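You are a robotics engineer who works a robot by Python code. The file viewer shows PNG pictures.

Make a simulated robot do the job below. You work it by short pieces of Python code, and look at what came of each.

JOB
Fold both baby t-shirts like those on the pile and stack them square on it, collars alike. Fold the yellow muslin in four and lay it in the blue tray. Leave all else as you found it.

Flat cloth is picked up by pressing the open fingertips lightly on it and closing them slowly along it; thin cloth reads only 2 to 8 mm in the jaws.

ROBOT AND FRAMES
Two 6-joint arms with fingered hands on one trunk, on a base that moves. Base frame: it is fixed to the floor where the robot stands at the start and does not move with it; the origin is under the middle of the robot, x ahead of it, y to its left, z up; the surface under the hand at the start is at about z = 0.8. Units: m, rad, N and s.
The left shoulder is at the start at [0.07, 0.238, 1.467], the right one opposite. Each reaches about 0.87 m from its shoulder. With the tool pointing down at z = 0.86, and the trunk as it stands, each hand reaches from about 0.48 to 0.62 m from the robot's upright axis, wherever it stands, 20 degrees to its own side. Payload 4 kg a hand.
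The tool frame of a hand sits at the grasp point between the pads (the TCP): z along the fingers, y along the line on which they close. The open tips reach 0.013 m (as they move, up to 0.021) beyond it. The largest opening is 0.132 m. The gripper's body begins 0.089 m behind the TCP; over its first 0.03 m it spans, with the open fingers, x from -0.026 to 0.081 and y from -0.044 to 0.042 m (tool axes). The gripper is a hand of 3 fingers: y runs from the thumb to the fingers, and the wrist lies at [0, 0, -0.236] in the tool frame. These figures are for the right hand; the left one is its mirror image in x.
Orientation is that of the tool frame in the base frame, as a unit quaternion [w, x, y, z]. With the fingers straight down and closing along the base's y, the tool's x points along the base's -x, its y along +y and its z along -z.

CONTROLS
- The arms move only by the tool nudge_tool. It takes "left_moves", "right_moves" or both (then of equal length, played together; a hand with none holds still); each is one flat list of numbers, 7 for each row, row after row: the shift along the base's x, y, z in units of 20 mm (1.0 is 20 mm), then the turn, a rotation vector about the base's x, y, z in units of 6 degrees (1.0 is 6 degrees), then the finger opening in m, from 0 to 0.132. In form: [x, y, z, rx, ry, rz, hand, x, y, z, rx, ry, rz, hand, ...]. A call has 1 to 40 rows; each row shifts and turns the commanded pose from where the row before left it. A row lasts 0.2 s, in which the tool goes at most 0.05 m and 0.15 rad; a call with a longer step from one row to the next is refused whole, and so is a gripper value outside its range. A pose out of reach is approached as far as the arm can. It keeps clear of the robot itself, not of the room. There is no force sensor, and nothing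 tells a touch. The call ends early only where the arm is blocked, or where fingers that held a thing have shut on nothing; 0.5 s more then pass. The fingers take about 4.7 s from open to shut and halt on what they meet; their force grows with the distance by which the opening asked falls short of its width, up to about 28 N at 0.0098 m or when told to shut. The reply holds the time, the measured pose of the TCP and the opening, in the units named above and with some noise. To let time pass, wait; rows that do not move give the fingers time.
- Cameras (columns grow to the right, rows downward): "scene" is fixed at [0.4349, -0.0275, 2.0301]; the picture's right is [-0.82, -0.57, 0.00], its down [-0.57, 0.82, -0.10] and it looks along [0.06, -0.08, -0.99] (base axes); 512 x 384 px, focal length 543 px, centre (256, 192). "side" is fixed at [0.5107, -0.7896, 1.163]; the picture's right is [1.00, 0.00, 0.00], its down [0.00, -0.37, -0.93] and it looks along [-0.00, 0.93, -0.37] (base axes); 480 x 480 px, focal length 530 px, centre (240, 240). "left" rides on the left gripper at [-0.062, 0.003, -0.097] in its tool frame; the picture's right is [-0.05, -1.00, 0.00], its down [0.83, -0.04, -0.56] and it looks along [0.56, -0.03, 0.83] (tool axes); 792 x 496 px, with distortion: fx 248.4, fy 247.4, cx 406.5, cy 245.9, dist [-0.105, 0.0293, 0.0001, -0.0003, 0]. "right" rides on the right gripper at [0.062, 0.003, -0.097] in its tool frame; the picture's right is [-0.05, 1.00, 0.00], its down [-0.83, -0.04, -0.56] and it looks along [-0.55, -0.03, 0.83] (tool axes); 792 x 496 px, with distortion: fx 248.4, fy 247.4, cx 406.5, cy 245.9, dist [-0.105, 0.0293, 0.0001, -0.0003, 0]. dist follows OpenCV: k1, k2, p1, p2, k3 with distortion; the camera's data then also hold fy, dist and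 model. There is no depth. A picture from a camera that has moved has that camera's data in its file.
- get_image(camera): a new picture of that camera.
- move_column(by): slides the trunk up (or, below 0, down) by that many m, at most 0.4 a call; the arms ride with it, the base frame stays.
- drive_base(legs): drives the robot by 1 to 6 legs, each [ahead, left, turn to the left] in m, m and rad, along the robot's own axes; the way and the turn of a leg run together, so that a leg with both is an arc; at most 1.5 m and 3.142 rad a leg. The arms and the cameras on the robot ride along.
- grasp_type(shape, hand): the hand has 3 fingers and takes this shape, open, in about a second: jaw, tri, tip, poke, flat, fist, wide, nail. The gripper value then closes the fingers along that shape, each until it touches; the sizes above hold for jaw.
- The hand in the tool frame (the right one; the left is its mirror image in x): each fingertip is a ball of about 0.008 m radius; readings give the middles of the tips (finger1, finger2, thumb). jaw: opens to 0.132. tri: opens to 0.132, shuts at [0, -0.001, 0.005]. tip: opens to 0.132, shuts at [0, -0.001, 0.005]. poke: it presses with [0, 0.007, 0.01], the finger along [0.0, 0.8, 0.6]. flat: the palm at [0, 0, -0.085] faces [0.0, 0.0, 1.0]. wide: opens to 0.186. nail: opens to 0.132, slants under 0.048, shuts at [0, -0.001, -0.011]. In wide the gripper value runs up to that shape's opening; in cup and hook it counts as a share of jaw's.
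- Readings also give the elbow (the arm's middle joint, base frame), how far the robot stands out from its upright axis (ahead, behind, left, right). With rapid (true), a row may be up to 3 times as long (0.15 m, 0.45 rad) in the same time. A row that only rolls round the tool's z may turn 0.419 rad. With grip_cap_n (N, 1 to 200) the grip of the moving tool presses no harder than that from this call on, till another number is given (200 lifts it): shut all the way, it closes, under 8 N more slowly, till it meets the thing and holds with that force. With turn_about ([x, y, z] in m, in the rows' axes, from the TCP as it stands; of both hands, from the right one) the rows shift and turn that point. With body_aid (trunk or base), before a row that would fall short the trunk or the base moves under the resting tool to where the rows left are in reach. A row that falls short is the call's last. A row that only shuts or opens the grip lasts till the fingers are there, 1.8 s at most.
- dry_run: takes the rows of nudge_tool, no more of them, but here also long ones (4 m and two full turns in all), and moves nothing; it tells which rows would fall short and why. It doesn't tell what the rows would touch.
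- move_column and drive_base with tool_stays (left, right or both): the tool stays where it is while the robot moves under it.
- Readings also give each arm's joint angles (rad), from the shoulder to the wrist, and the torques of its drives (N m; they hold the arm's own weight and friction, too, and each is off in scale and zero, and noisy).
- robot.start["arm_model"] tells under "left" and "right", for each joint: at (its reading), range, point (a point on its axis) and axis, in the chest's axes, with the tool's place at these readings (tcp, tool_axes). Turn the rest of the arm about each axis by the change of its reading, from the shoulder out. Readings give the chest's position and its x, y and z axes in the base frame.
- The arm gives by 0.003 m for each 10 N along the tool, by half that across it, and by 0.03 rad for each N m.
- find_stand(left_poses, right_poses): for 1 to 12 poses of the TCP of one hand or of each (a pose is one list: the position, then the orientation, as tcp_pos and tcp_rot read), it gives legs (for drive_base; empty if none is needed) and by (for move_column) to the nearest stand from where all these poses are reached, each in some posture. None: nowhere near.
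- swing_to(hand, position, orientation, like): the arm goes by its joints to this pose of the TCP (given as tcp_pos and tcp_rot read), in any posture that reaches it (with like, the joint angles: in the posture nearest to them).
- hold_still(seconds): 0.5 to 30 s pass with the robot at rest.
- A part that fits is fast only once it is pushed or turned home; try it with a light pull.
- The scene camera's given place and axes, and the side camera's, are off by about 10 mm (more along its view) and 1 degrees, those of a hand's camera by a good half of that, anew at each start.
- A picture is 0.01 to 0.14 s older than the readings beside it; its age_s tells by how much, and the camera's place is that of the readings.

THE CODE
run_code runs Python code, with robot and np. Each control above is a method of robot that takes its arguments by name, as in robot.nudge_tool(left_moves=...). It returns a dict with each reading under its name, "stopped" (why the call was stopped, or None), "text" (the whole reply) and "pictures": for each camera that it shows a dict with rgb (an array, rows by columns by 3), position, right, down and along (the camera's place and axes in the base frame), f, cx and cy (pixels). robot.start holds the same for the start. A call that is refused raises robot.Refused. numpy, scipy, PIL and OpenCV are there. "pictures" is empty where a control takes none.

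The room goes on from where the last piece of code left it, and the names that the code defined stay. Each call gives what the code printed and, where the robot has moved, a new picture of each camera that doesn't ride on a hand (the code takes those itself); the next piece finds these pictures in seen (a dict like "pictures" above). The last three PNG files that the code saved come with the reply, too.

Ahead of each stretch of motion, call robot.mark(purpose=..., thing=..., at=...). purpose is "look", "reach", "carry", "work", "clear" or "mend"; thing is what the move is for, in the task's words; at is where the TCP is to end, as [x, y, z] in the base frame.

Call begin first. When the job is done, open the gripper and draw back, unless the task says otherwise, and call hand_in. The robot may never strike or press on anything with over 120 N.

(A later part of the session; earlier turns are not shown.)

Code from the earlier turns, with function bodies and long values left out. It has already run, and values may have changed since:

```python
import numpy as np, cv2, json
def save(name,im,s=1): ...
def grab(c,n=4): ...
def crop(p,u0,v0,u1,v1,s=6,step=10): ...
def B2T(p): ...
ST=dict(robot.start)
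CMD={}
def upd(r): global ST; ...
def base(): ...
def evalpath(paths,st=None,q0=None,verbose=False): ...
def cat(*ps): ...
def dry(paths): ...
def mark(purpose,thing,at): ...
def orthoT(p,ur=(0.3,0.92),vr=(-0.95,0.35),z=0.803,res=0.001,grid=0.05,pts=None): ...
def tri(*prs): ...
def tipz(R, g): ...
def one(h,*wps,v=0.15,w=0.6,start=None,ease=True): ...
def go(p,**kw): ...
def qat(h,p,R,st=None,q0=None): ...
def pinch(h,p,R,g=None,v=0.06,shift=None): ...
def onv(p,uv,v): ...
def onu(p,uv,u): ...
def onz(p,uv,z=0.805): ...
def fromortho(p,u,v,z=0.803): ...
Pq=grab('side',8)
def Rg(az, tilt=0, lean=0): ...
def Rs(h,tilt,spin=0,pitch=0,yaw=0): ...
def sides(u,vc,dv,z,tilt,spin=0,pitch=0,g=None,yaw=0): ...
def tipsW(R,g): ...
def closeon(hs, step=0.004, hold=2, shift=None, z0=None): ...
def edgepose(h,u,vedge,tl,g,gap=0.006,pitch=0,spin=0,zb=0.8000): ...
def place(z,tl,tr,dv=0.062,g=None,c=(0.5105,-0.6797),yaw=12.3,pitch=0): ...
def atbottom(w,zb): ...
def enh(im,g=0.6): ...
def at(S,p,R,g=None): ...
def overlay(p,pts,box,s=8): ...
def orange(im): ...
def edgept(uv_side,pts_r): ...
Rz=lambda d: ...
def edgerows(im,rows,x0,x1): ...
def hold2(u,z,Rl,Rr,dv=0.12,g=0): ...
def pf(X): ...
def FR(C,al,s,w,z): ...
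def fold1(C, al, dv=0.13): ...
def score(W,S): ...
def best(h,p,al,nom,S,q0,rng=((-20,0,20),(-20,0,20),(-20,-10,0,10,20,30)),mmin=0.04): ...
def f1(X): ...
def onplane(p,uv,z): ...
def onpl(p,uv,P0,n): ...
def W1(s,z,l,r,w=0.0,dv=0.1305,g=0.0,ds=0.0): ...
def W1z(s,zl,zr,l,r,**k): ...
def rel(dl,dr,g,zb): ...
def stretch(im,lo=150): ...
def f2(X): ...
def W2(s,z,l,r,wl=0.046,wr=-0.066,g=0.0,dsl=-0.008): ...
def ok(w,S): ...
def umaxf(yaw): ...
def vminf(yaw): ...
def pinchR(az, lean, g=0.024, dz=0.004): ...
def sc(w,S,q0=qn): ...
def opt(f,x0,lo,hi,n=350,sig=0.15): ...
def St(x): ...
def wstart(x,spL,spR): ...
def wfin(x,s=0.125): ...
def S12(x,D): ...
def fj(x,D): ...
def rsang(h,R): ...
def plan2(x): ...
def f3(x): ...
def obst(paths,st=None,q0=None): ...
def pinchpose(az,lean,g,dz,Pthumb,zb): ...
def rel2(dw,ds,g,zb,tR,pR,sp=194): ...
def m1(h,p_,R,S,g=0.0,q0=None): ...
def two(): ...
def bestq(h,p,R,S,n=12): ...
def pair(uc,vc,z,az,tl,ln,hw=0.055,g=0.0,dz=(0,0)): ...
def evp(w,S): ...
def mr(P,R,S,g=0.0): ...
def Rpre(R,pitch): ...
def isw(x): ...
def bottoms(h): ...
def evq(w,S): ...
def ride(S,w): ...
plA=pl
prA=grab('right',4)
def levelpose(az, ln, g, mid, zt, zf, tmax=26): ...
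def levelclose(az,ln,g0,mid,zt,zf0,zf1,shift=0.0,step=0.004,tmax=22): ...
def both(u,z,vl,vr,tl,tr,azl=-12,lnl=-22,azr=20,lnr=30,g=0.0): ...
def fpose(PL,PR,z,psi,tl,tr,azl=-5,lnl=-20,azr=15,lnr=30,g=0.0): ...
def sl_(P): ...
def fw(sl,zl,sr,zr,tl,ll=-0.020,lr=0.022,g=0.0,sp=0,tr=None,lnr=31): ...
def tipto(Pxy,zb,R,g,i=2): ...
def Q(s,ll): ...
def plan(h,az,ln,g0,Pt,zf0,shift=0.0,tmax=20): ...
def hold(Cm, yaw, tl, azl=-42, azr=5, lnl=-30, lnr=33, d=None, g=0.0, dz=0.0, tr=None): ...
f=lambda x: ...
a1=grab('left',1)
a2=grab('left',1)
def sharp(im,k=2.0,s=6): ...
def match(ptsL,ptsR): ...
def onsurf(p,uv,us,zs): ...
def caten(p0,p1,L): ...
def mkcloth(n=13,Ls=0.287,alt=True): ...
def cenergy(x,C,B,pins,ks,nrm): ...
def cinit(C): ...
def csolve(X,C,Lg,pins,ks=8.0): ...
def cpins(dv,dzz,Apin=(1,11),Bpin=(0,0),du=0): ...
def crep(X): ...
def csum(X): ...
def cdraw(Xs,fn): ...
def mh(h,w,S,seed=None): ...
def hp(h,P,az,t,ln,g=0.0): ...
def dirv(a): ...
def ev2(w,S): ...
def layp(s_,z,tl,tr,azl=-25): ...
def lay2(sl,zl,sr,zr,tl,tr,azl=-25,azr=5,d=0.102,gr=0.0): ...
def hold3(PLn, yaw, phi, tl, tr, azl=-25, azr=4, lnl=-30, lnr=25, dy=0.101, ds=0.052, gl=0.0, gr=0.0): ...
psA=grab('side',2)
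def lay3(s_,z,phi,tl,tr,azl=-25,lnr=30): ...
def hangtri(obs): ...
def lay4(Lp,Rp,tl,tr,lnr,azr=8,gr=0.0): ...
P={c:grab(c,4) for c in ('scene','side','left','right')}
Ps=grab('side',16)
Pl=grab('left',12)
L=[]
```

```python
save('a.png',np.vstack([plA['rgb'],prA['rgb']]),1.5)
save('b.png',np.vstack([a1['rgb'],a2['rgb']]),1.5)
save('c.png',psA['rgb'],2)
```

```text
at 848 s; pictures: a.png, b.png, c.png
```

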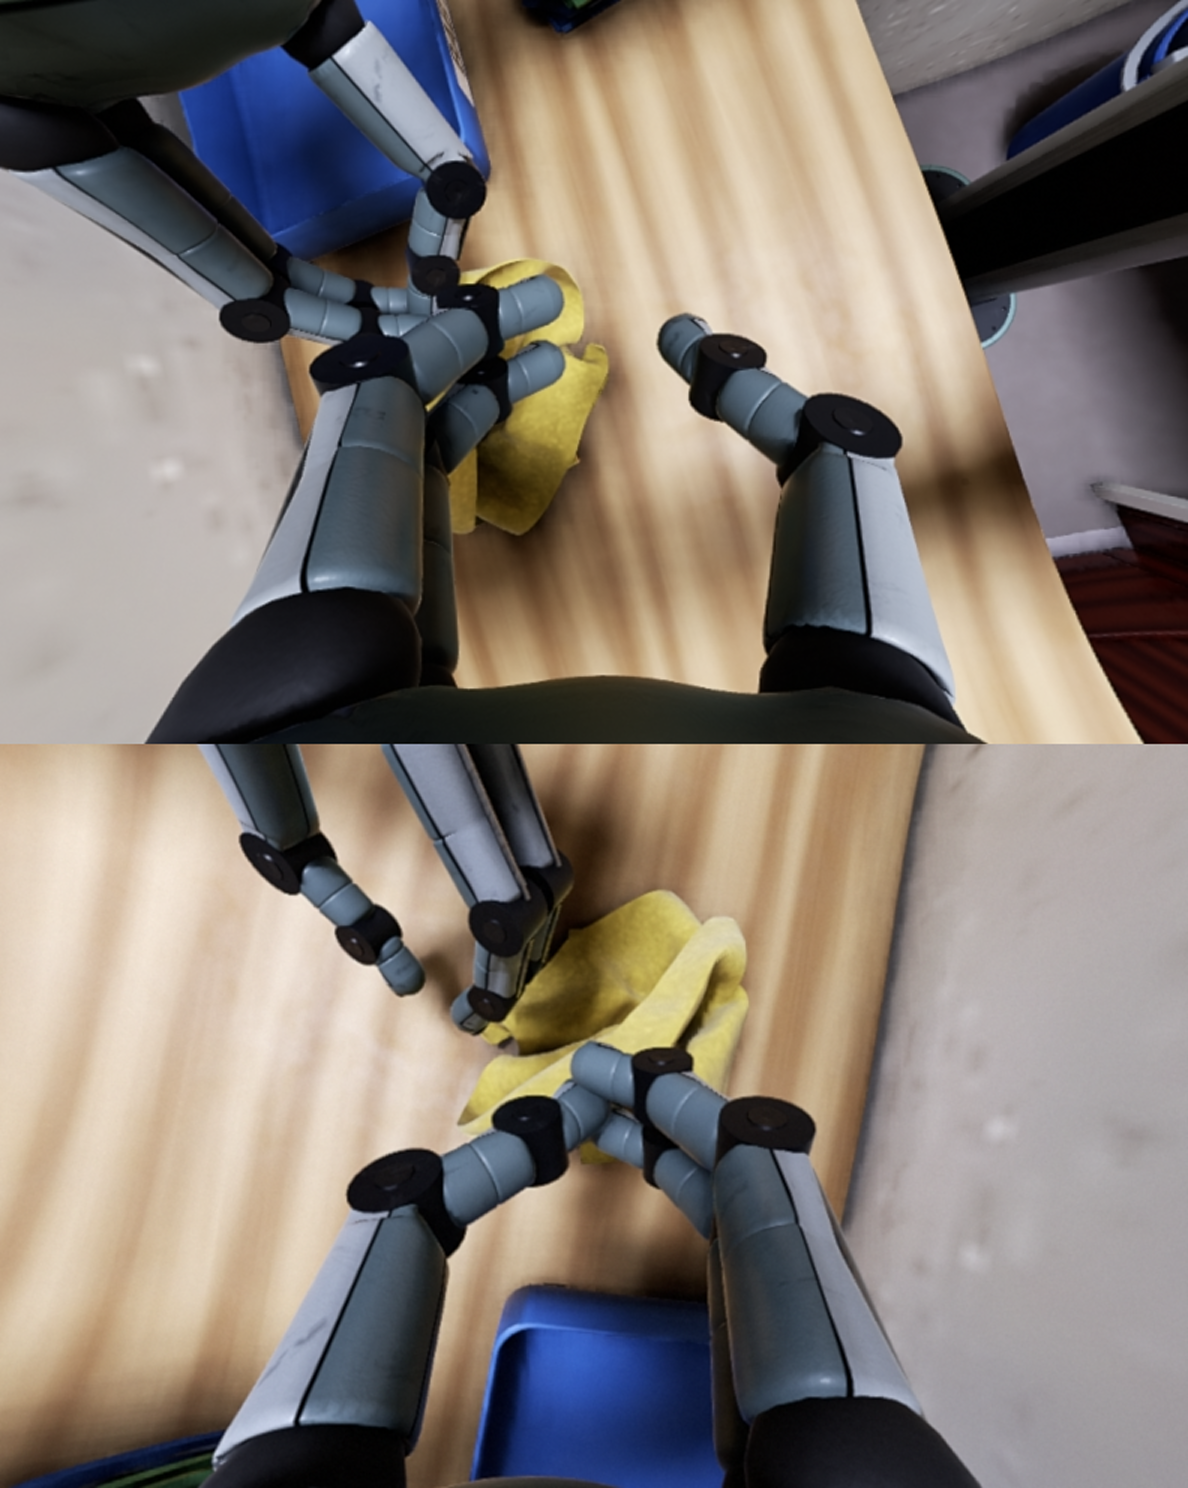

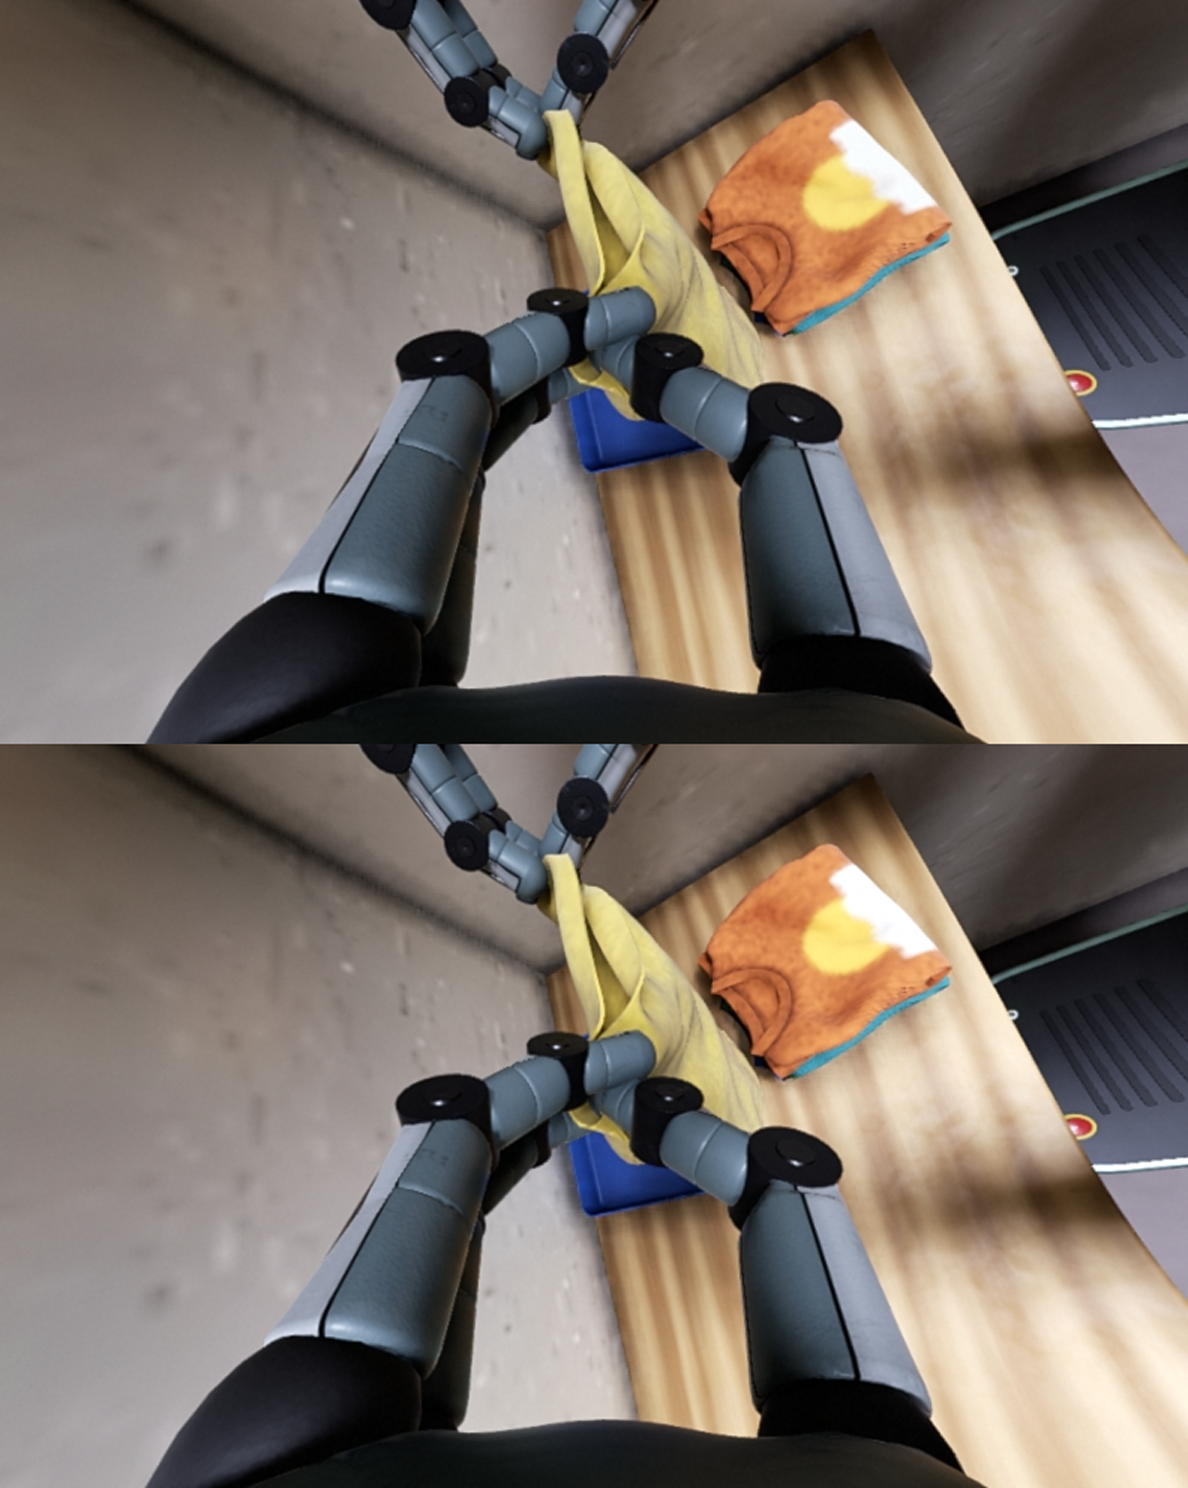

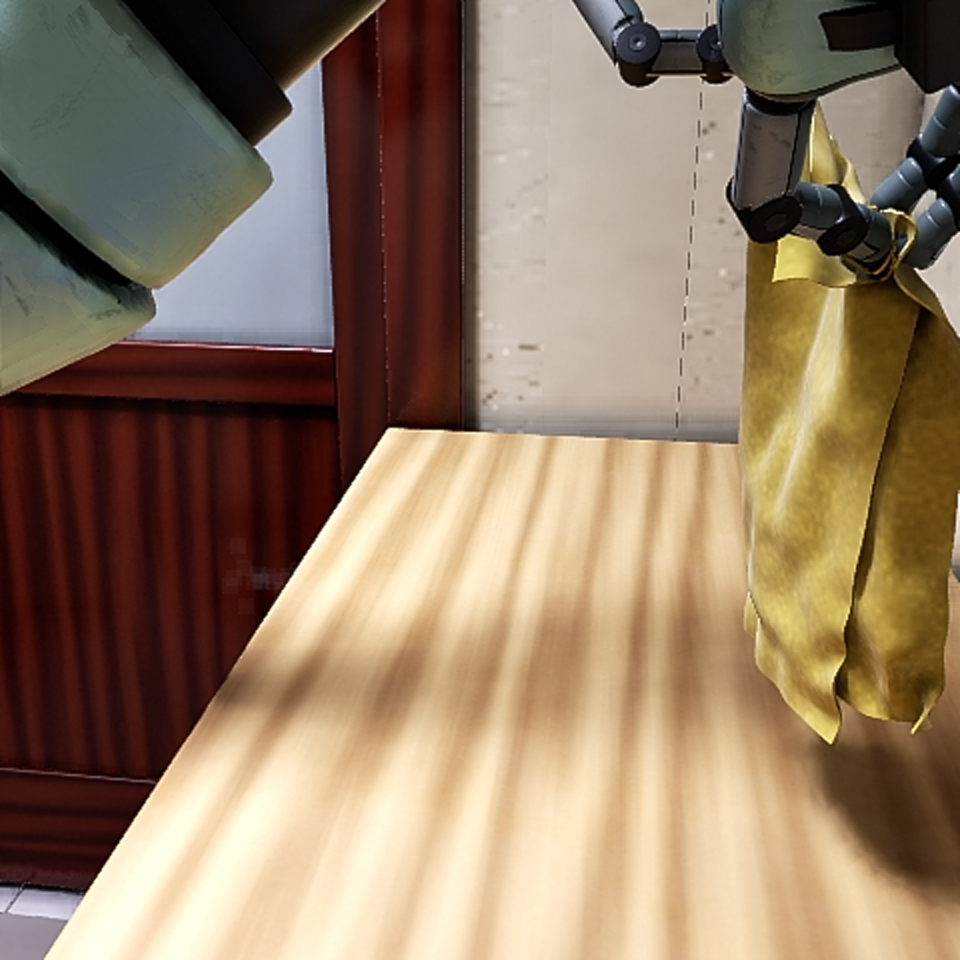

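```python
def fpose(az,ln,g,Pf,zf,zt):
    # fingers' middle over Pf, lower finger's bottom at zf, thumb's bottom at zt
    best=None
    for t in np.arange(-25,30,0.1):
        R=Rg(az,t,ln); T=tipsW(R,g); e=abs((T[2,2]-T[:2,2].min())-(zt-zf))
        if best is None or e<best[0]: best=(e,t,R,T)
    e,t,R,T=best; m_=T[:2].mean(0)
    return (np.array([Pf[0]-m_[0],Pf[1]-m_[1],zf+0.008-T[:2,2].min()]),R,g),t
w1,t1=fpose(20,8,0.026,(0.591,-0.317),0.8085,0.816)
print(t1,np.round(w1[0]+tipsW(w1[1],w1[2])-[0,0,0.008],4))
S=base()
p=one('right',w1,v=0.04,w=0.3)
print(evalpath(p)[0],dry(p)[:80])
mark('mend','yellow muslin',w1[0])
go(p); robot.hold_still(seconds=0.6)
def see3(tag=''):
    global Pq
    Pq={c:grab(c,4) for c in ('scene','side','left','right')}
    save('a.png',np.vstack([crop(Pq['left'],200,20,460,220,4,20),crop(Pq['right'],250,130,510,330,4,20)]))
    save('b.png',crop(Pq['side'],190,340,400,480,6,10))
    save('c.png',orthoT(Pq['scene'],(0.46,0.84),(-0.45,-0.12),0.805,0.0005))
    print(bottoms('right'))
see3()
```

```text
-6.499999999999737 [[ 0.5869 -0.3058  0.8118]
 [ 0.5951 -0.3282  0.8085]
 [ 0.5512 -0.3323  0.816 ]]
{'err': np.float64(0.007), 'marL': np.float64(1.0), 'marR': np.float64(0.02), 'dq': np.float64(0.23), 'arms': np.float64(0.055), 'wall': np.float64(0.213), 'table': np.float64(0.064)} every row is in reach
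right fingertips at the last pose, as now bent (base frame
rows 6 {'err': np.float64(0.007), 'marL': np.float64(1.0), 'marR': np.float64(0.02), 'dq': np.float64(0.23), 'arms': np.float64(0.055), 'wall': np.float64(0.213), 'table': np.float64(0.064)}
Traceback (most recent call last):
  File "code371", line 15, in <module>
    go(p); robot.hold_still(seconds=0.6)
    ~~^^^
  File "code27", line 6, in go
    return run(p,**kw)
  File "code7", line 101, in run
    if not force and (ev['err']>0.003 or ev['arms']<0.004 or ev['wall']<0.008 or ev['table']<0.004): raise RuntimeError('path check failed')
                                                                                                     ^^^^^^^^^^^^^^^^^^^^^^^^^^^^^^^^^^^^^^^
RuntimeError: path check failed
at 848 s; pictures: scene, side
```

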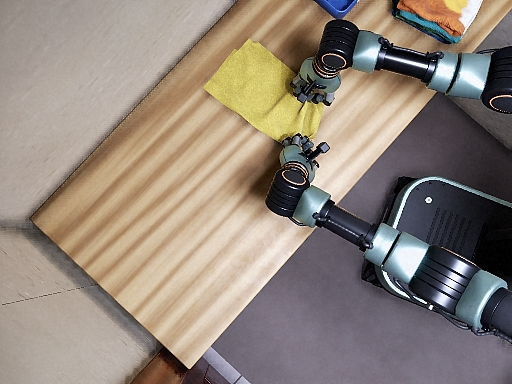

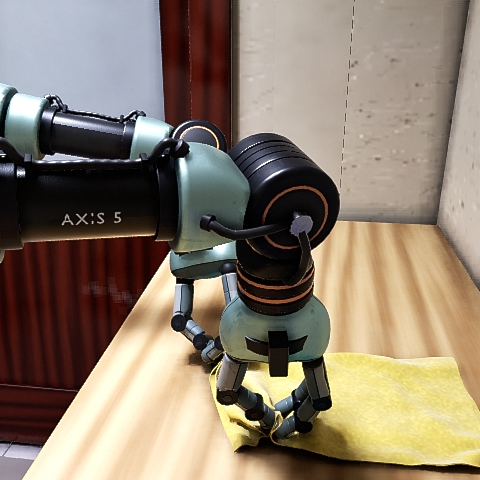

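```python
c0,A0=base()
for dz in (0,-0.03,-0.06,-0.09):
    S_=(c0+[0,0,dz],A0)
    row=[]
    for t in (-8,-4,0,4):
        R=Rg(20,t,8); w=tipto((0.595,-0.328),0.808,R,0.03,1)
        row.append(round(mh('right',w,S_,np.array(ST['right_joint angles']))[0],2))
    print(dz,row,round(mh('left',CMD['left'],S_,np.array(ST['left_joint angles']))[0],2))
```

```text
0 [-0.38, 0.08, 0.16, 0.12] 0.1
-0.03 [-0.06, 0.17, 0.14, 0.11] 0.08
-0.06 [0.18, 0.16, 0.13, 0.11] 0.07
-0.09 [0.17, 0.15, 0.13, 0.1] 0.06
at 848 s; pictures: none, as the robot has not moved
```

```python
w1,t1=fpose(20,8,0.026,(0.591,-0.317),0.811,0.8155)
print(t1)
p=one('right',w1,v=0.04,w=0.3)
mark('mend','yellow muslin',w1[0])
go(p); upd(robot.hold_still(seconds=0.6))
def see3(tag=''):
    global Pq
    Pq={c:grab(c,4) for c in ('scene','side','left','right')}
    save('a.png',np.vstack([crop(Pq['left'],200,20,460,220,4,20),crop(Pq['right'],250,130,510,330,4,20)]))
    save('b.png',crop(Pq['side'],190,340,400,480,6,10))
    save('c.png',orthoT(Pq['scene'],(0.46,0.84),(-0.45,-0.12),0.805,0.0005))
    print(bottoms('right'))
see3()
```

```text
-2.4999999999996803
rows 6 {'err': np.float64(0.0001), 'marL': np.float64(1.0), 'marR': np.float64(0.16), 'dq': np.float64(0.04), 'arms': np.float64(0.053), 'wall': np.float64(0.223), 'table': np.float64(0.064)}
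[[ 0.5856 -0.3058  0.815 ]
 [ 0.5949 -0.3276  0.8115]
 [ 0.5506 -0.3316  0.8159]]
at 851 s; pictures: scene, side, a.png, b.png, c.png
```

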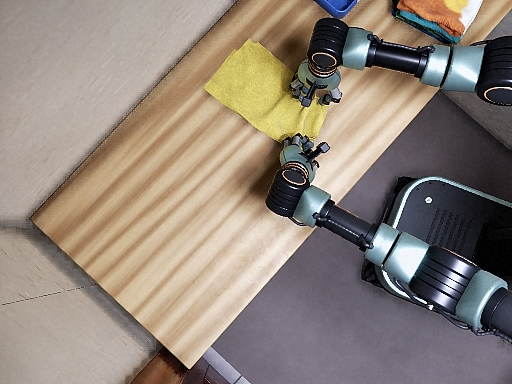

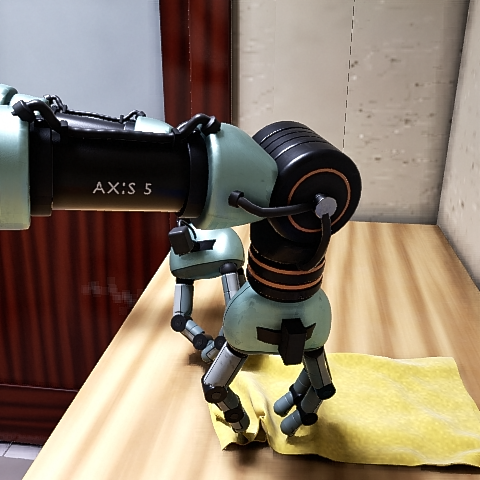

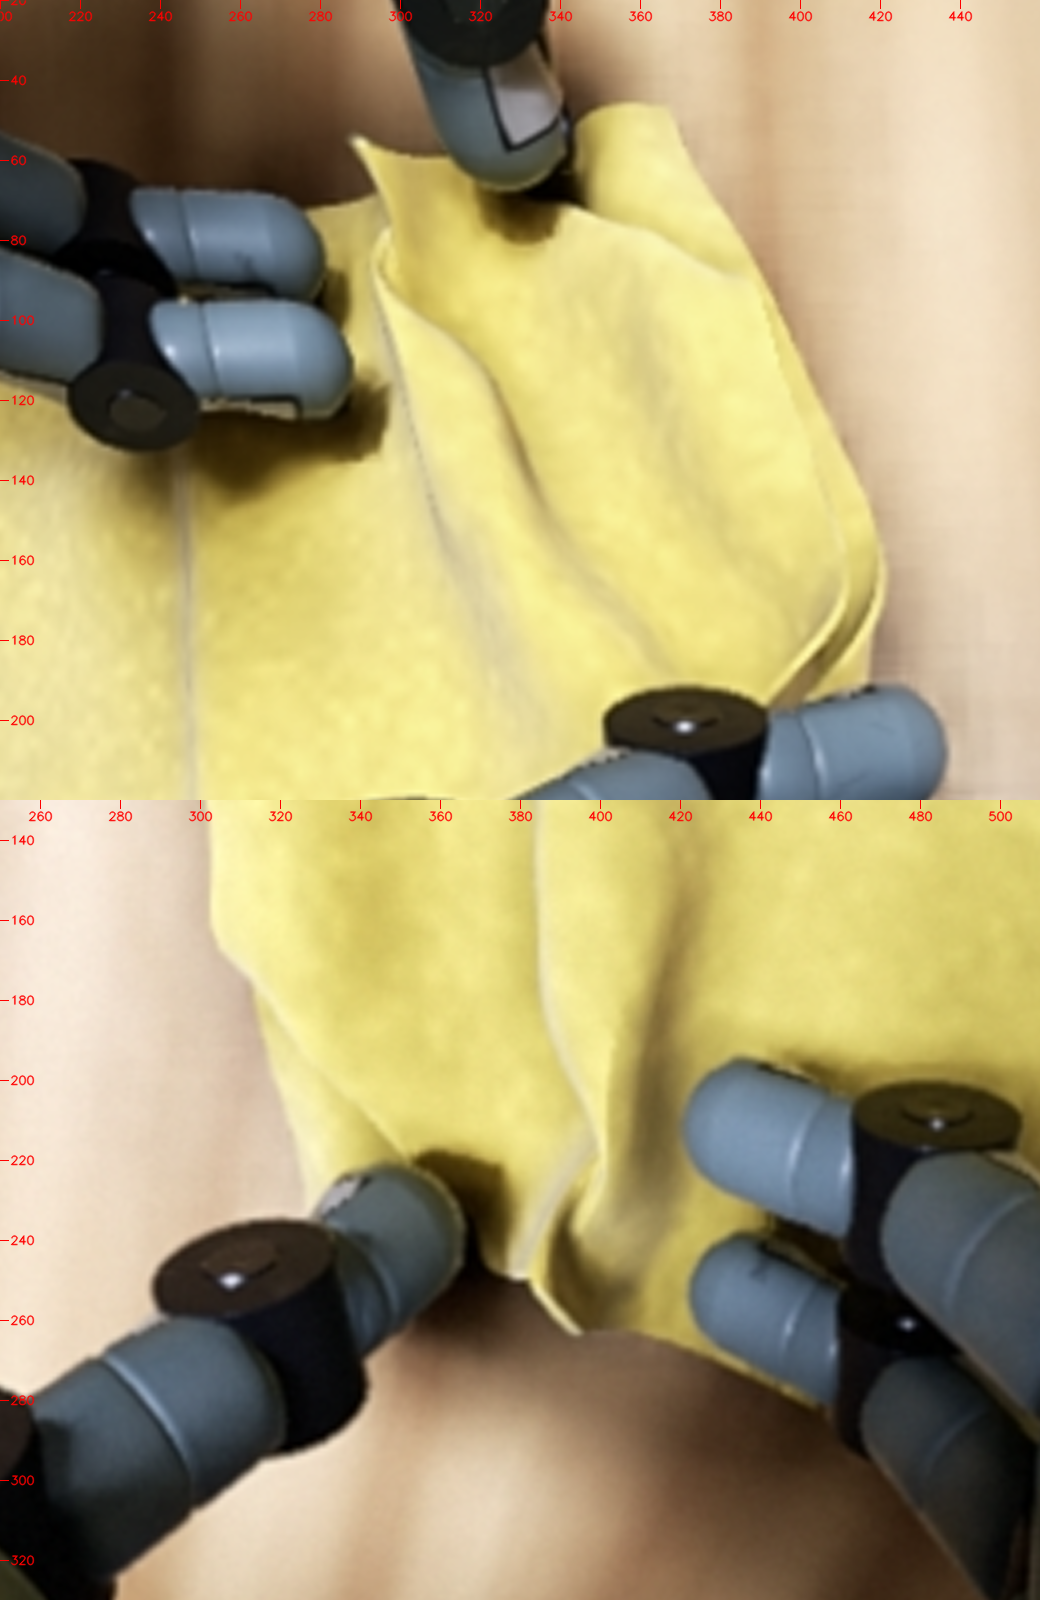

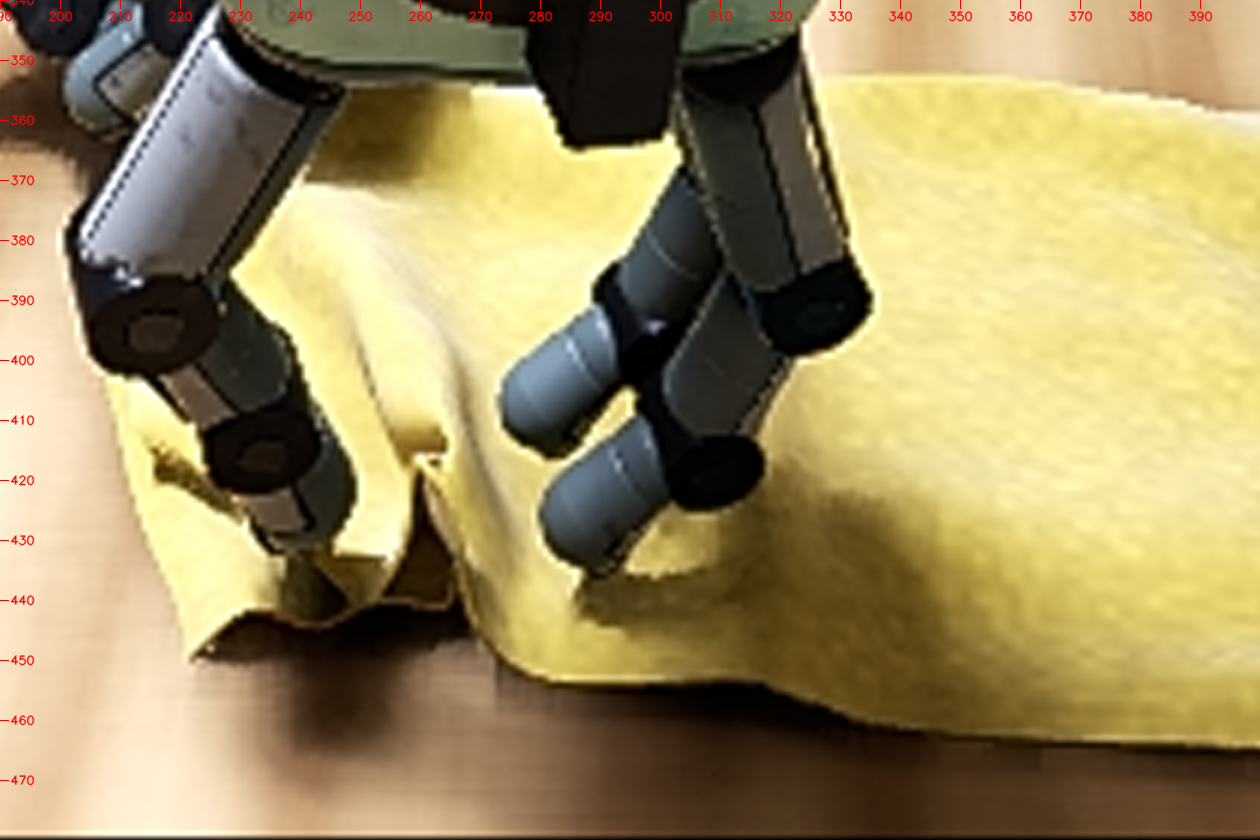

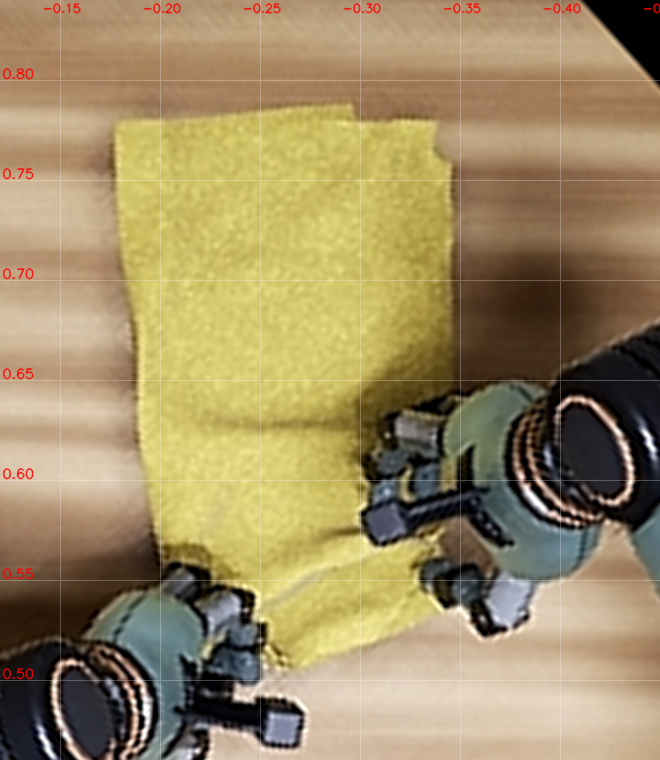

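```python
L_,R_,S_=Pq['left'],Pq['right'],Pq['side']
print('ridge top',tri((L_,(288,54)),(S_,(260,417)),(R_,(382,249))))
print('ridge foot',tri((L_,(292,69)),(S_,(270,445))),tri((R_,(395,263)),(S_,(271,446))))
print('A tail valley',tri((L_,(308,59)),(S_,(252,433))))
print('B corner',tri((L_,(367,46)),(S_,(222,449))))
print('dog-ear end',tri((L_,(387,89)),(R_,(304,166))))
print('dog-ear mid',tri((L_,(363,77)),(R_,(325,191))))
for uv in [(280,453),(300,454),(317,454),(335,461),(380,463)]: print(uv,f(onz(S_,uv,0.802)))
for uv in [(232,442),(243,444),(255,440),(264,441)]: print(uv,f(onz(S_,uv,0.804)),f(onz(S_,uv,0.809)))
save('b.png',crop(sharp(grab('side',12)['rgb'],0.8,1.0),205,395,330,470,10,10))
save('a.png',crop(enh(grab('left',8)['rgb']),260,30,430,170,7,10))
```

```text
ridge top (array([ 0.5685, -0.3293,  0.8304]), array([0.0014, 0.0009, 0.0014]))
ridge foot (array([ 0.5815, -0.3406,  0.81  ]), array([0.0028, 0.0028])) (array([ 0.5782, -0.3445,  0.8104]), array([0.002, 0.002]))
A tail valley (array([ 0.5642, -0.3363,  0.8176]), array([0.0024, 0.0024]))
B corner (array([ 0.5352, -0.3458,  0.803 ]), array([0.0002, 0.0002]))
dog-ear end (array([ 0.5204, -0.3065,  0.8139]), array([0.0003, 0.0003]))
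dog-ear mid (array([ 0.533 , -0.315 ,  0.8163]), array([0.0006, 0.0006]))
(280, 453) (0.588, -0.343)
(300, 454) (0.607, -0.342)
(317, 454) (0.622, -0.34)
(335, 461) (0.638, -0.346)
(380, 463) (0.678, -0.344)
(232, 442) (0.543, -0.337) (0.544, -0.342)
(243, 444) (0.554, -0.338) (0.554, -0.344)
(255, 440) (0.564, -0.332) (0.565, -0.337)
(264, 441) (0.573, -0.332) (0.573, -0.337)
at 851 s; pictures: b.png, a.png
```

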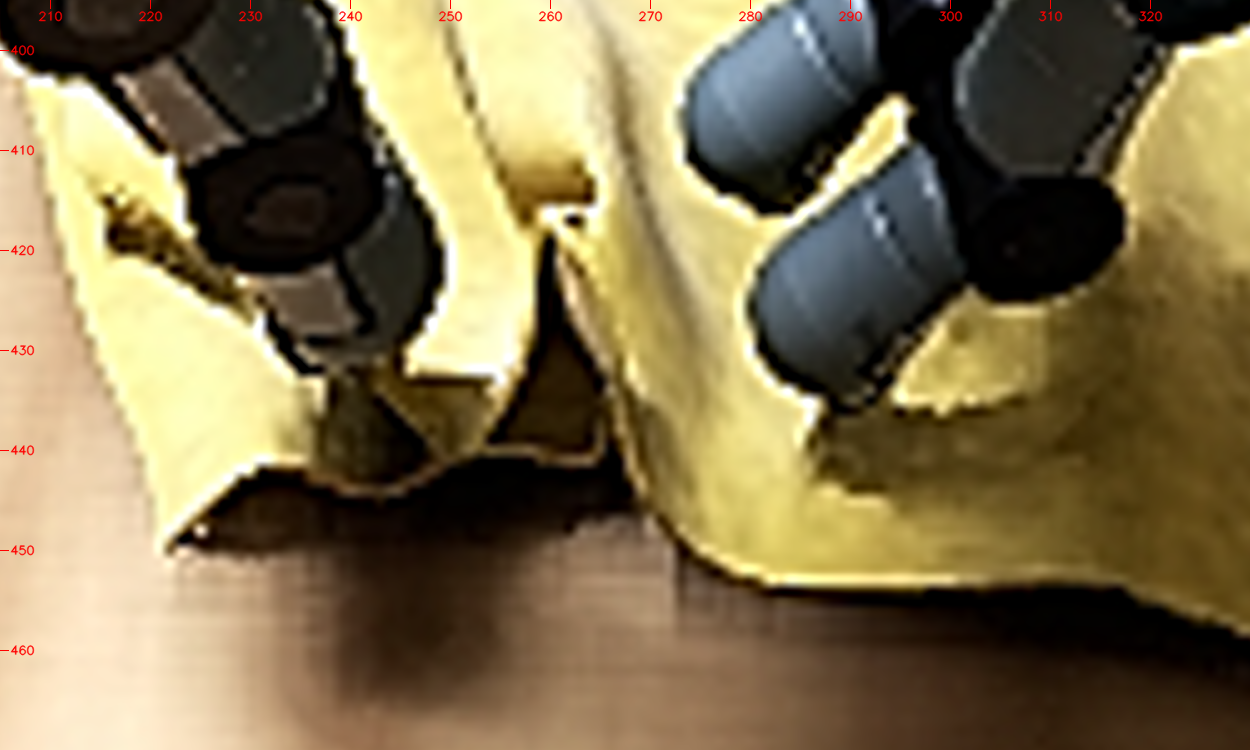

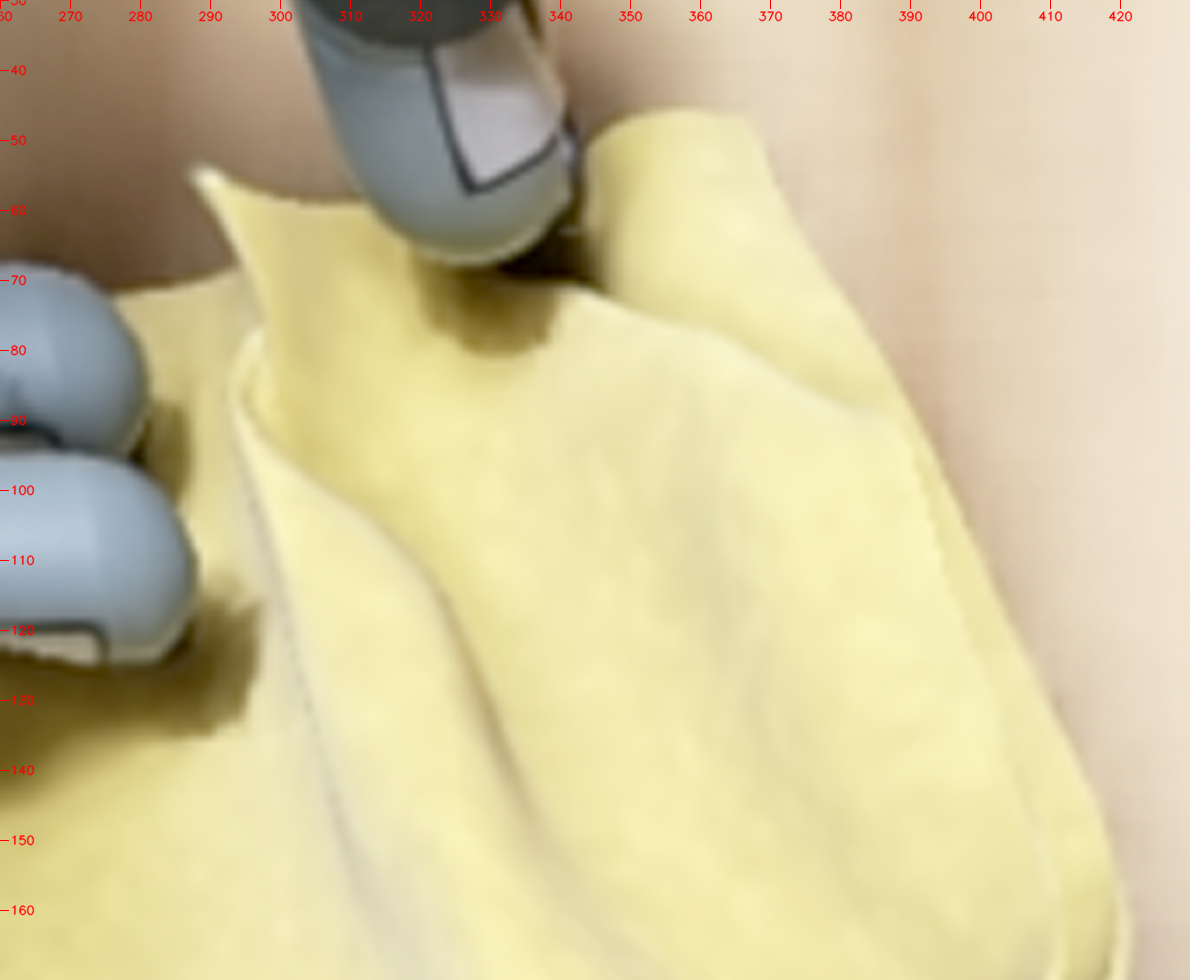

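```python
def two(Pt,Pf2,zt,zf,ln):
    # thumb over Pt, outer finger over Pf2
    d=np.array(Pf2)-np.array(Pt); D=np.linalg.norm(d); al=np.sqrt(D*D-0.012**2)
    az=np.degrees(np.arctan2(d[1],d[0])+np.arctan2(0.012,al)); g=al-0.017
    best=min(((abs((tipsW(Rg(az,t,ln),g)[2,2]-tipsW(Rg(az,t,ln),g)[1,2])-(zt-zf)),t) for t in np.arange(-10,25,0.1)))
    R=Rg(az,best[1],ln); return tipto(Pt,zt,R,g)
F2=(0.600,-0.337)
wa=two((0.541,-0.336),F2,0.812,0.811,12); wb=two((0.541,-0.336),F2,0.8012,0.8018,12)
pull=[two(np.array((0.541,-0.336))+np.array((-0.029,-0.006))*k/8,F2,0.8012,0.8018,12) for k in range(1,9)]
p1=one('right',wa,wb,v=0.04,w=0.3)
p=cat(p1,{'right':[wb]+pull+[pull[-1]]})
print(evalpath(p)[0]); print(np.round(pull[-1][0]+tipsW(pull[-1][1],pull[-1][2])-[0,0,0.008],4))
mark('mend','yellow muslin',pull[-1][0])
go(p); upd(robot.hold_still(seconds=0.5)); see3()
```

```text
{'err': np.float64(0.0001), 'marL': np.float64(1.0), 'marR': np.float64(0.13), 'dq': np.float64(0.11), 'arms': np.float64(0.051), 'wall': np.float64(0.225), 'table': np.float64(0.064)}
[[ 0.5955 -0.3143  0.8067]
 [ 0.6    -0.3374  0.8018]
 [ 0.512  -0.342   0.8012]]
rows 16 {'err': np.float64(0.0001), 'marL': np.float64(1.0), 'marR': np.float64(0.13), 'dq': np.float64(0.11), 'arms': np.float64(0.051), 'wall': np.float64(0.225), 'table': np.float64(0.064)}
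[[ 0.5827 -0.317   0.8074]
 [ 0.5899 -0.3392  0.8032]
 [ 0.5171 -0.3408  0.8031]]
at 855 s; pictures: scene, side, a.png, b.png, c.png
```

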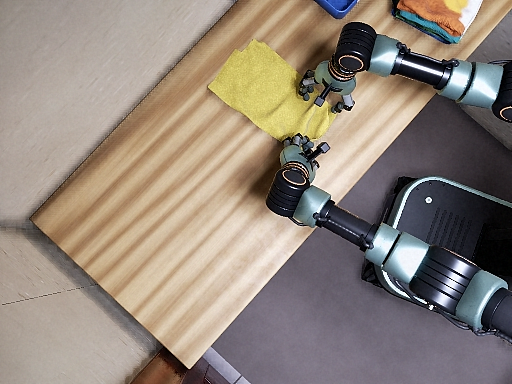

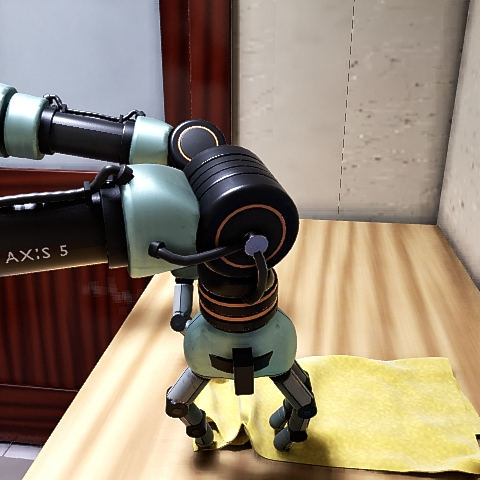

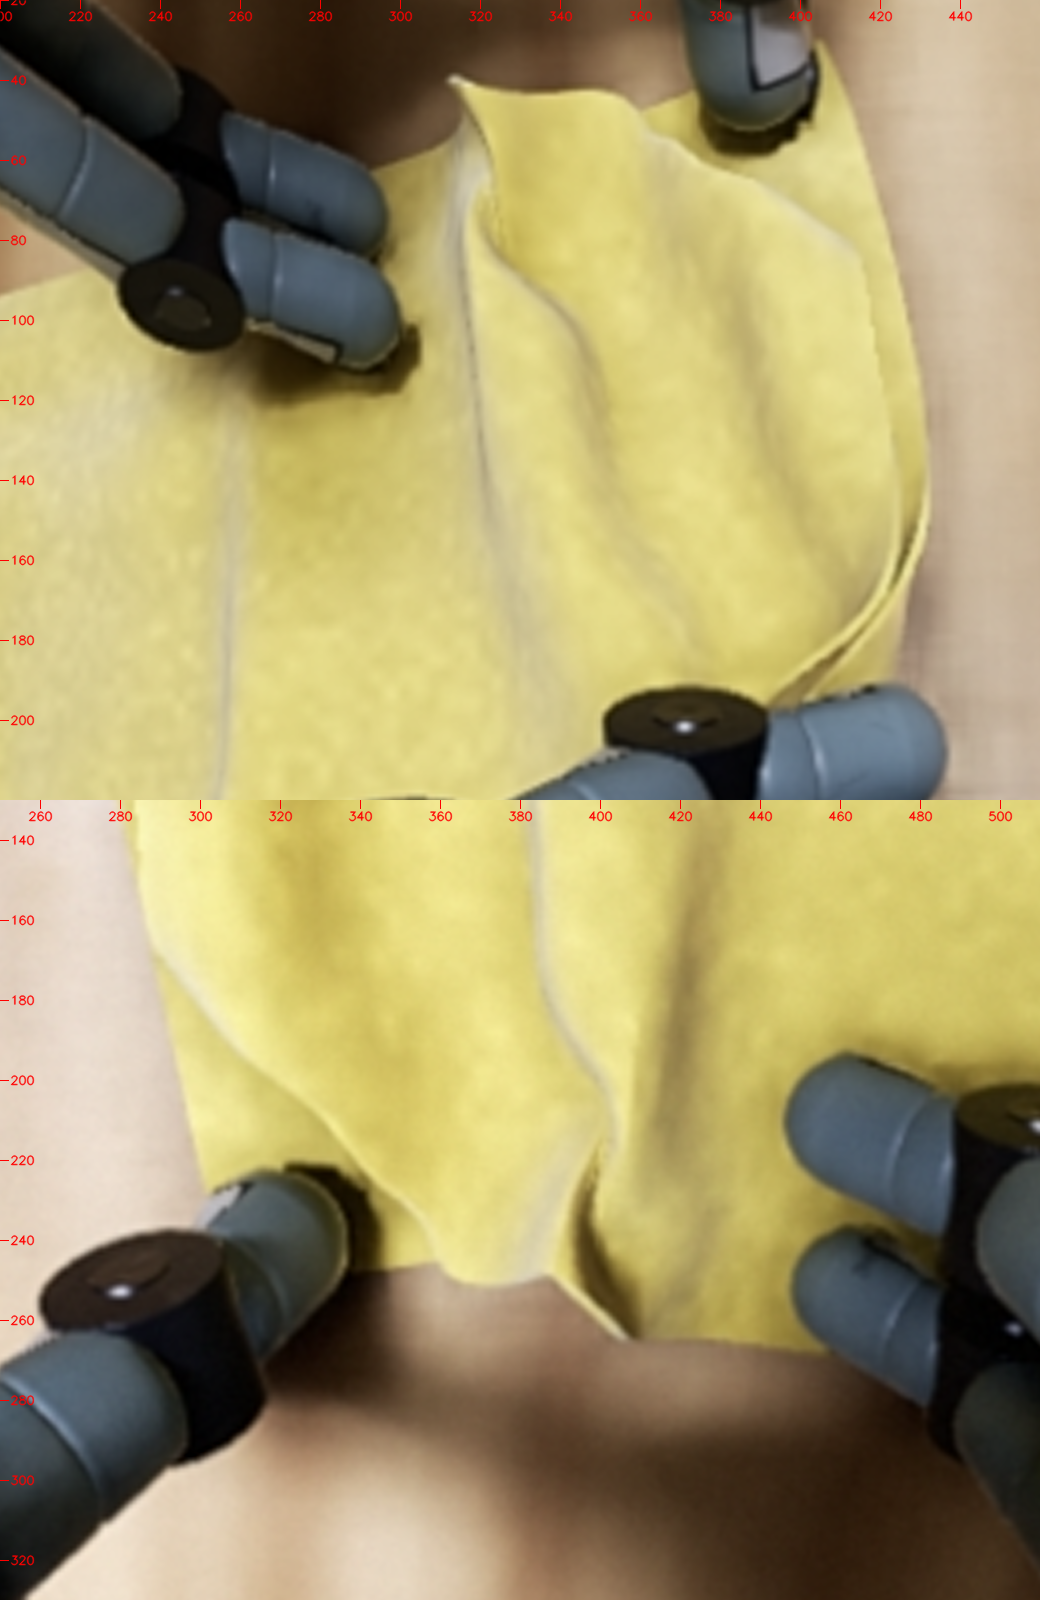

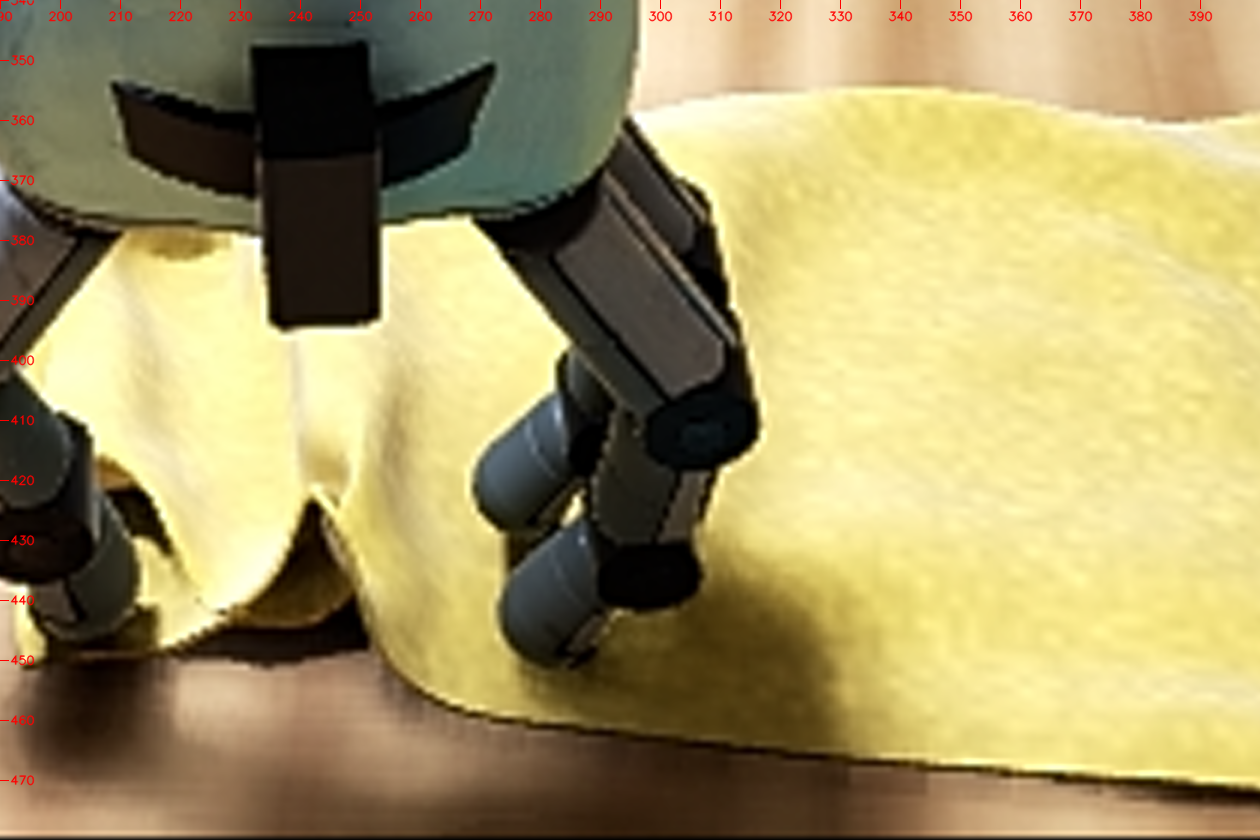

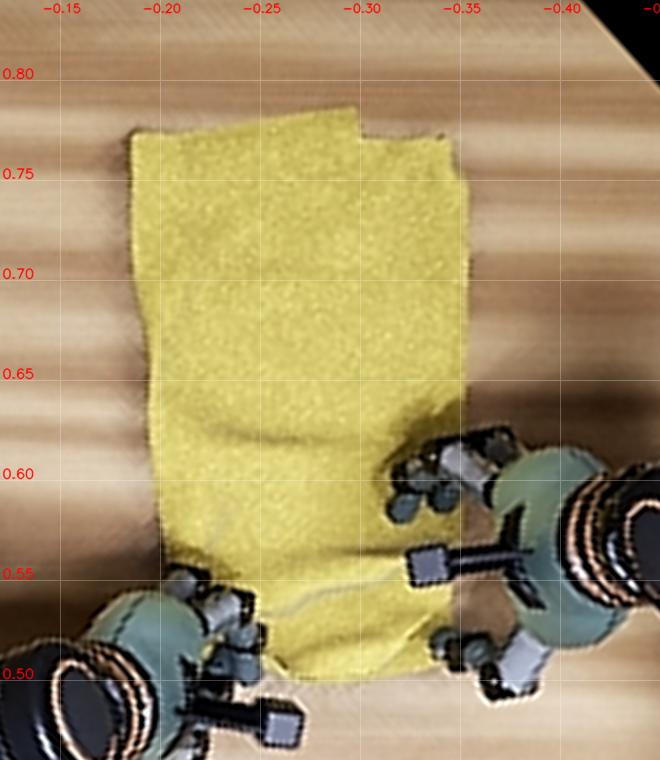

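```python
L_,R_,S_=Pq['left'],Pq['right'],Pq['side']
print('ridge top edge',tri((L_,(313,39)),(S_,(242,422)),(R_,(388,248))))
print('ridge top inner',tri((L_,(321,70)),(R_,(403,212))))
print('ridge foot',tri((R_,(408,265)),(S_,(252,447))), f(onz(S_,(264,457),0.803)), f(onz(S_,(275,460),0.803)))
print('A valley',tri((L_,(355,43)),(S_,(226,442)),(R_,(363,250))))
print('B corner',tri((L_,(406,30)),(S_,(193,451))),f(onz(L_,(406,30),0.803)))
print('dog-ear end',tri((L_,(414,83)),(R_,(290,168))))
print('dog-ear mid',tri((L_,(388,66)),(R_,(313,196))))
for uv in [(420,80),(428,110),(432,140)]: print('B top edge',f(onz(L_,uv,0.803)))
for uv in [(345,247),(358,245)]: print('B side edge',f(onz(R_,uv,0.803)))
for uv in [(205,450),(218,448),(232,444),(243,443)]: print('B side edge',f(onz(S_,uv,0.803)),f(onz(S_,uv,0.807)))
for uv in [(300,462),(340,467),(390,471)]: print('A side edge',f(onz(S_,uv,0.802)))
save('a.png',Pq['right']['rgb'],1.5)
```

```text
ridge top edge (array([ 0.553 , -0.3351,  0.8283]), array([0.002 , 0.0013, 0.0016]))
ridge top inner (array([ 0.5552, -0.3203,  0.8234]), array([0.0016, 0.0016]))
ridge foot (array([ 0.563 , -0.3486,  0.8113]), array([0.0003, 0.0003])) (0.574, -0.351) (0.584, -0.353)
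A valley (array([ 0.5393, -0.3438,  0.8099]), array([0.0002, 0.0004, 0.0004]))
B corner (array([ 0.5096, -0.3501,  0.8018]), array([0.0004, 0.0004])) (0.51, -0.349)
dog-ear end (array([ 0.5054, -0.3077,  0.8125]), array([0.0001, 0.0001]))
dog-ear mid (array([ 0.5175, -0.3178,  0.8172]), array([0.0002, 0.0002]))
B top edge (0.504, -0.315)
B top edge (0.501, -0.297)
B top edge (0.5, -0.279)
B side edge (0.529, -0.346)
B side edge (0.536, -0.344)
B side edge (0.52, -0.349) (0.521, -0.353)
B side edge (0.532, -0.345) (0.532, -0.349)
B side edge (0.544, -0.338) (0.544, -0.343)
B side edge (0.554, -0.336) (0.554, -0.34)
A side edge (0.607, -0.352)
A side edge (0.642, -0.353)
A side edge (0.685, -0.352)
at 855 s; pictures: a.png
```

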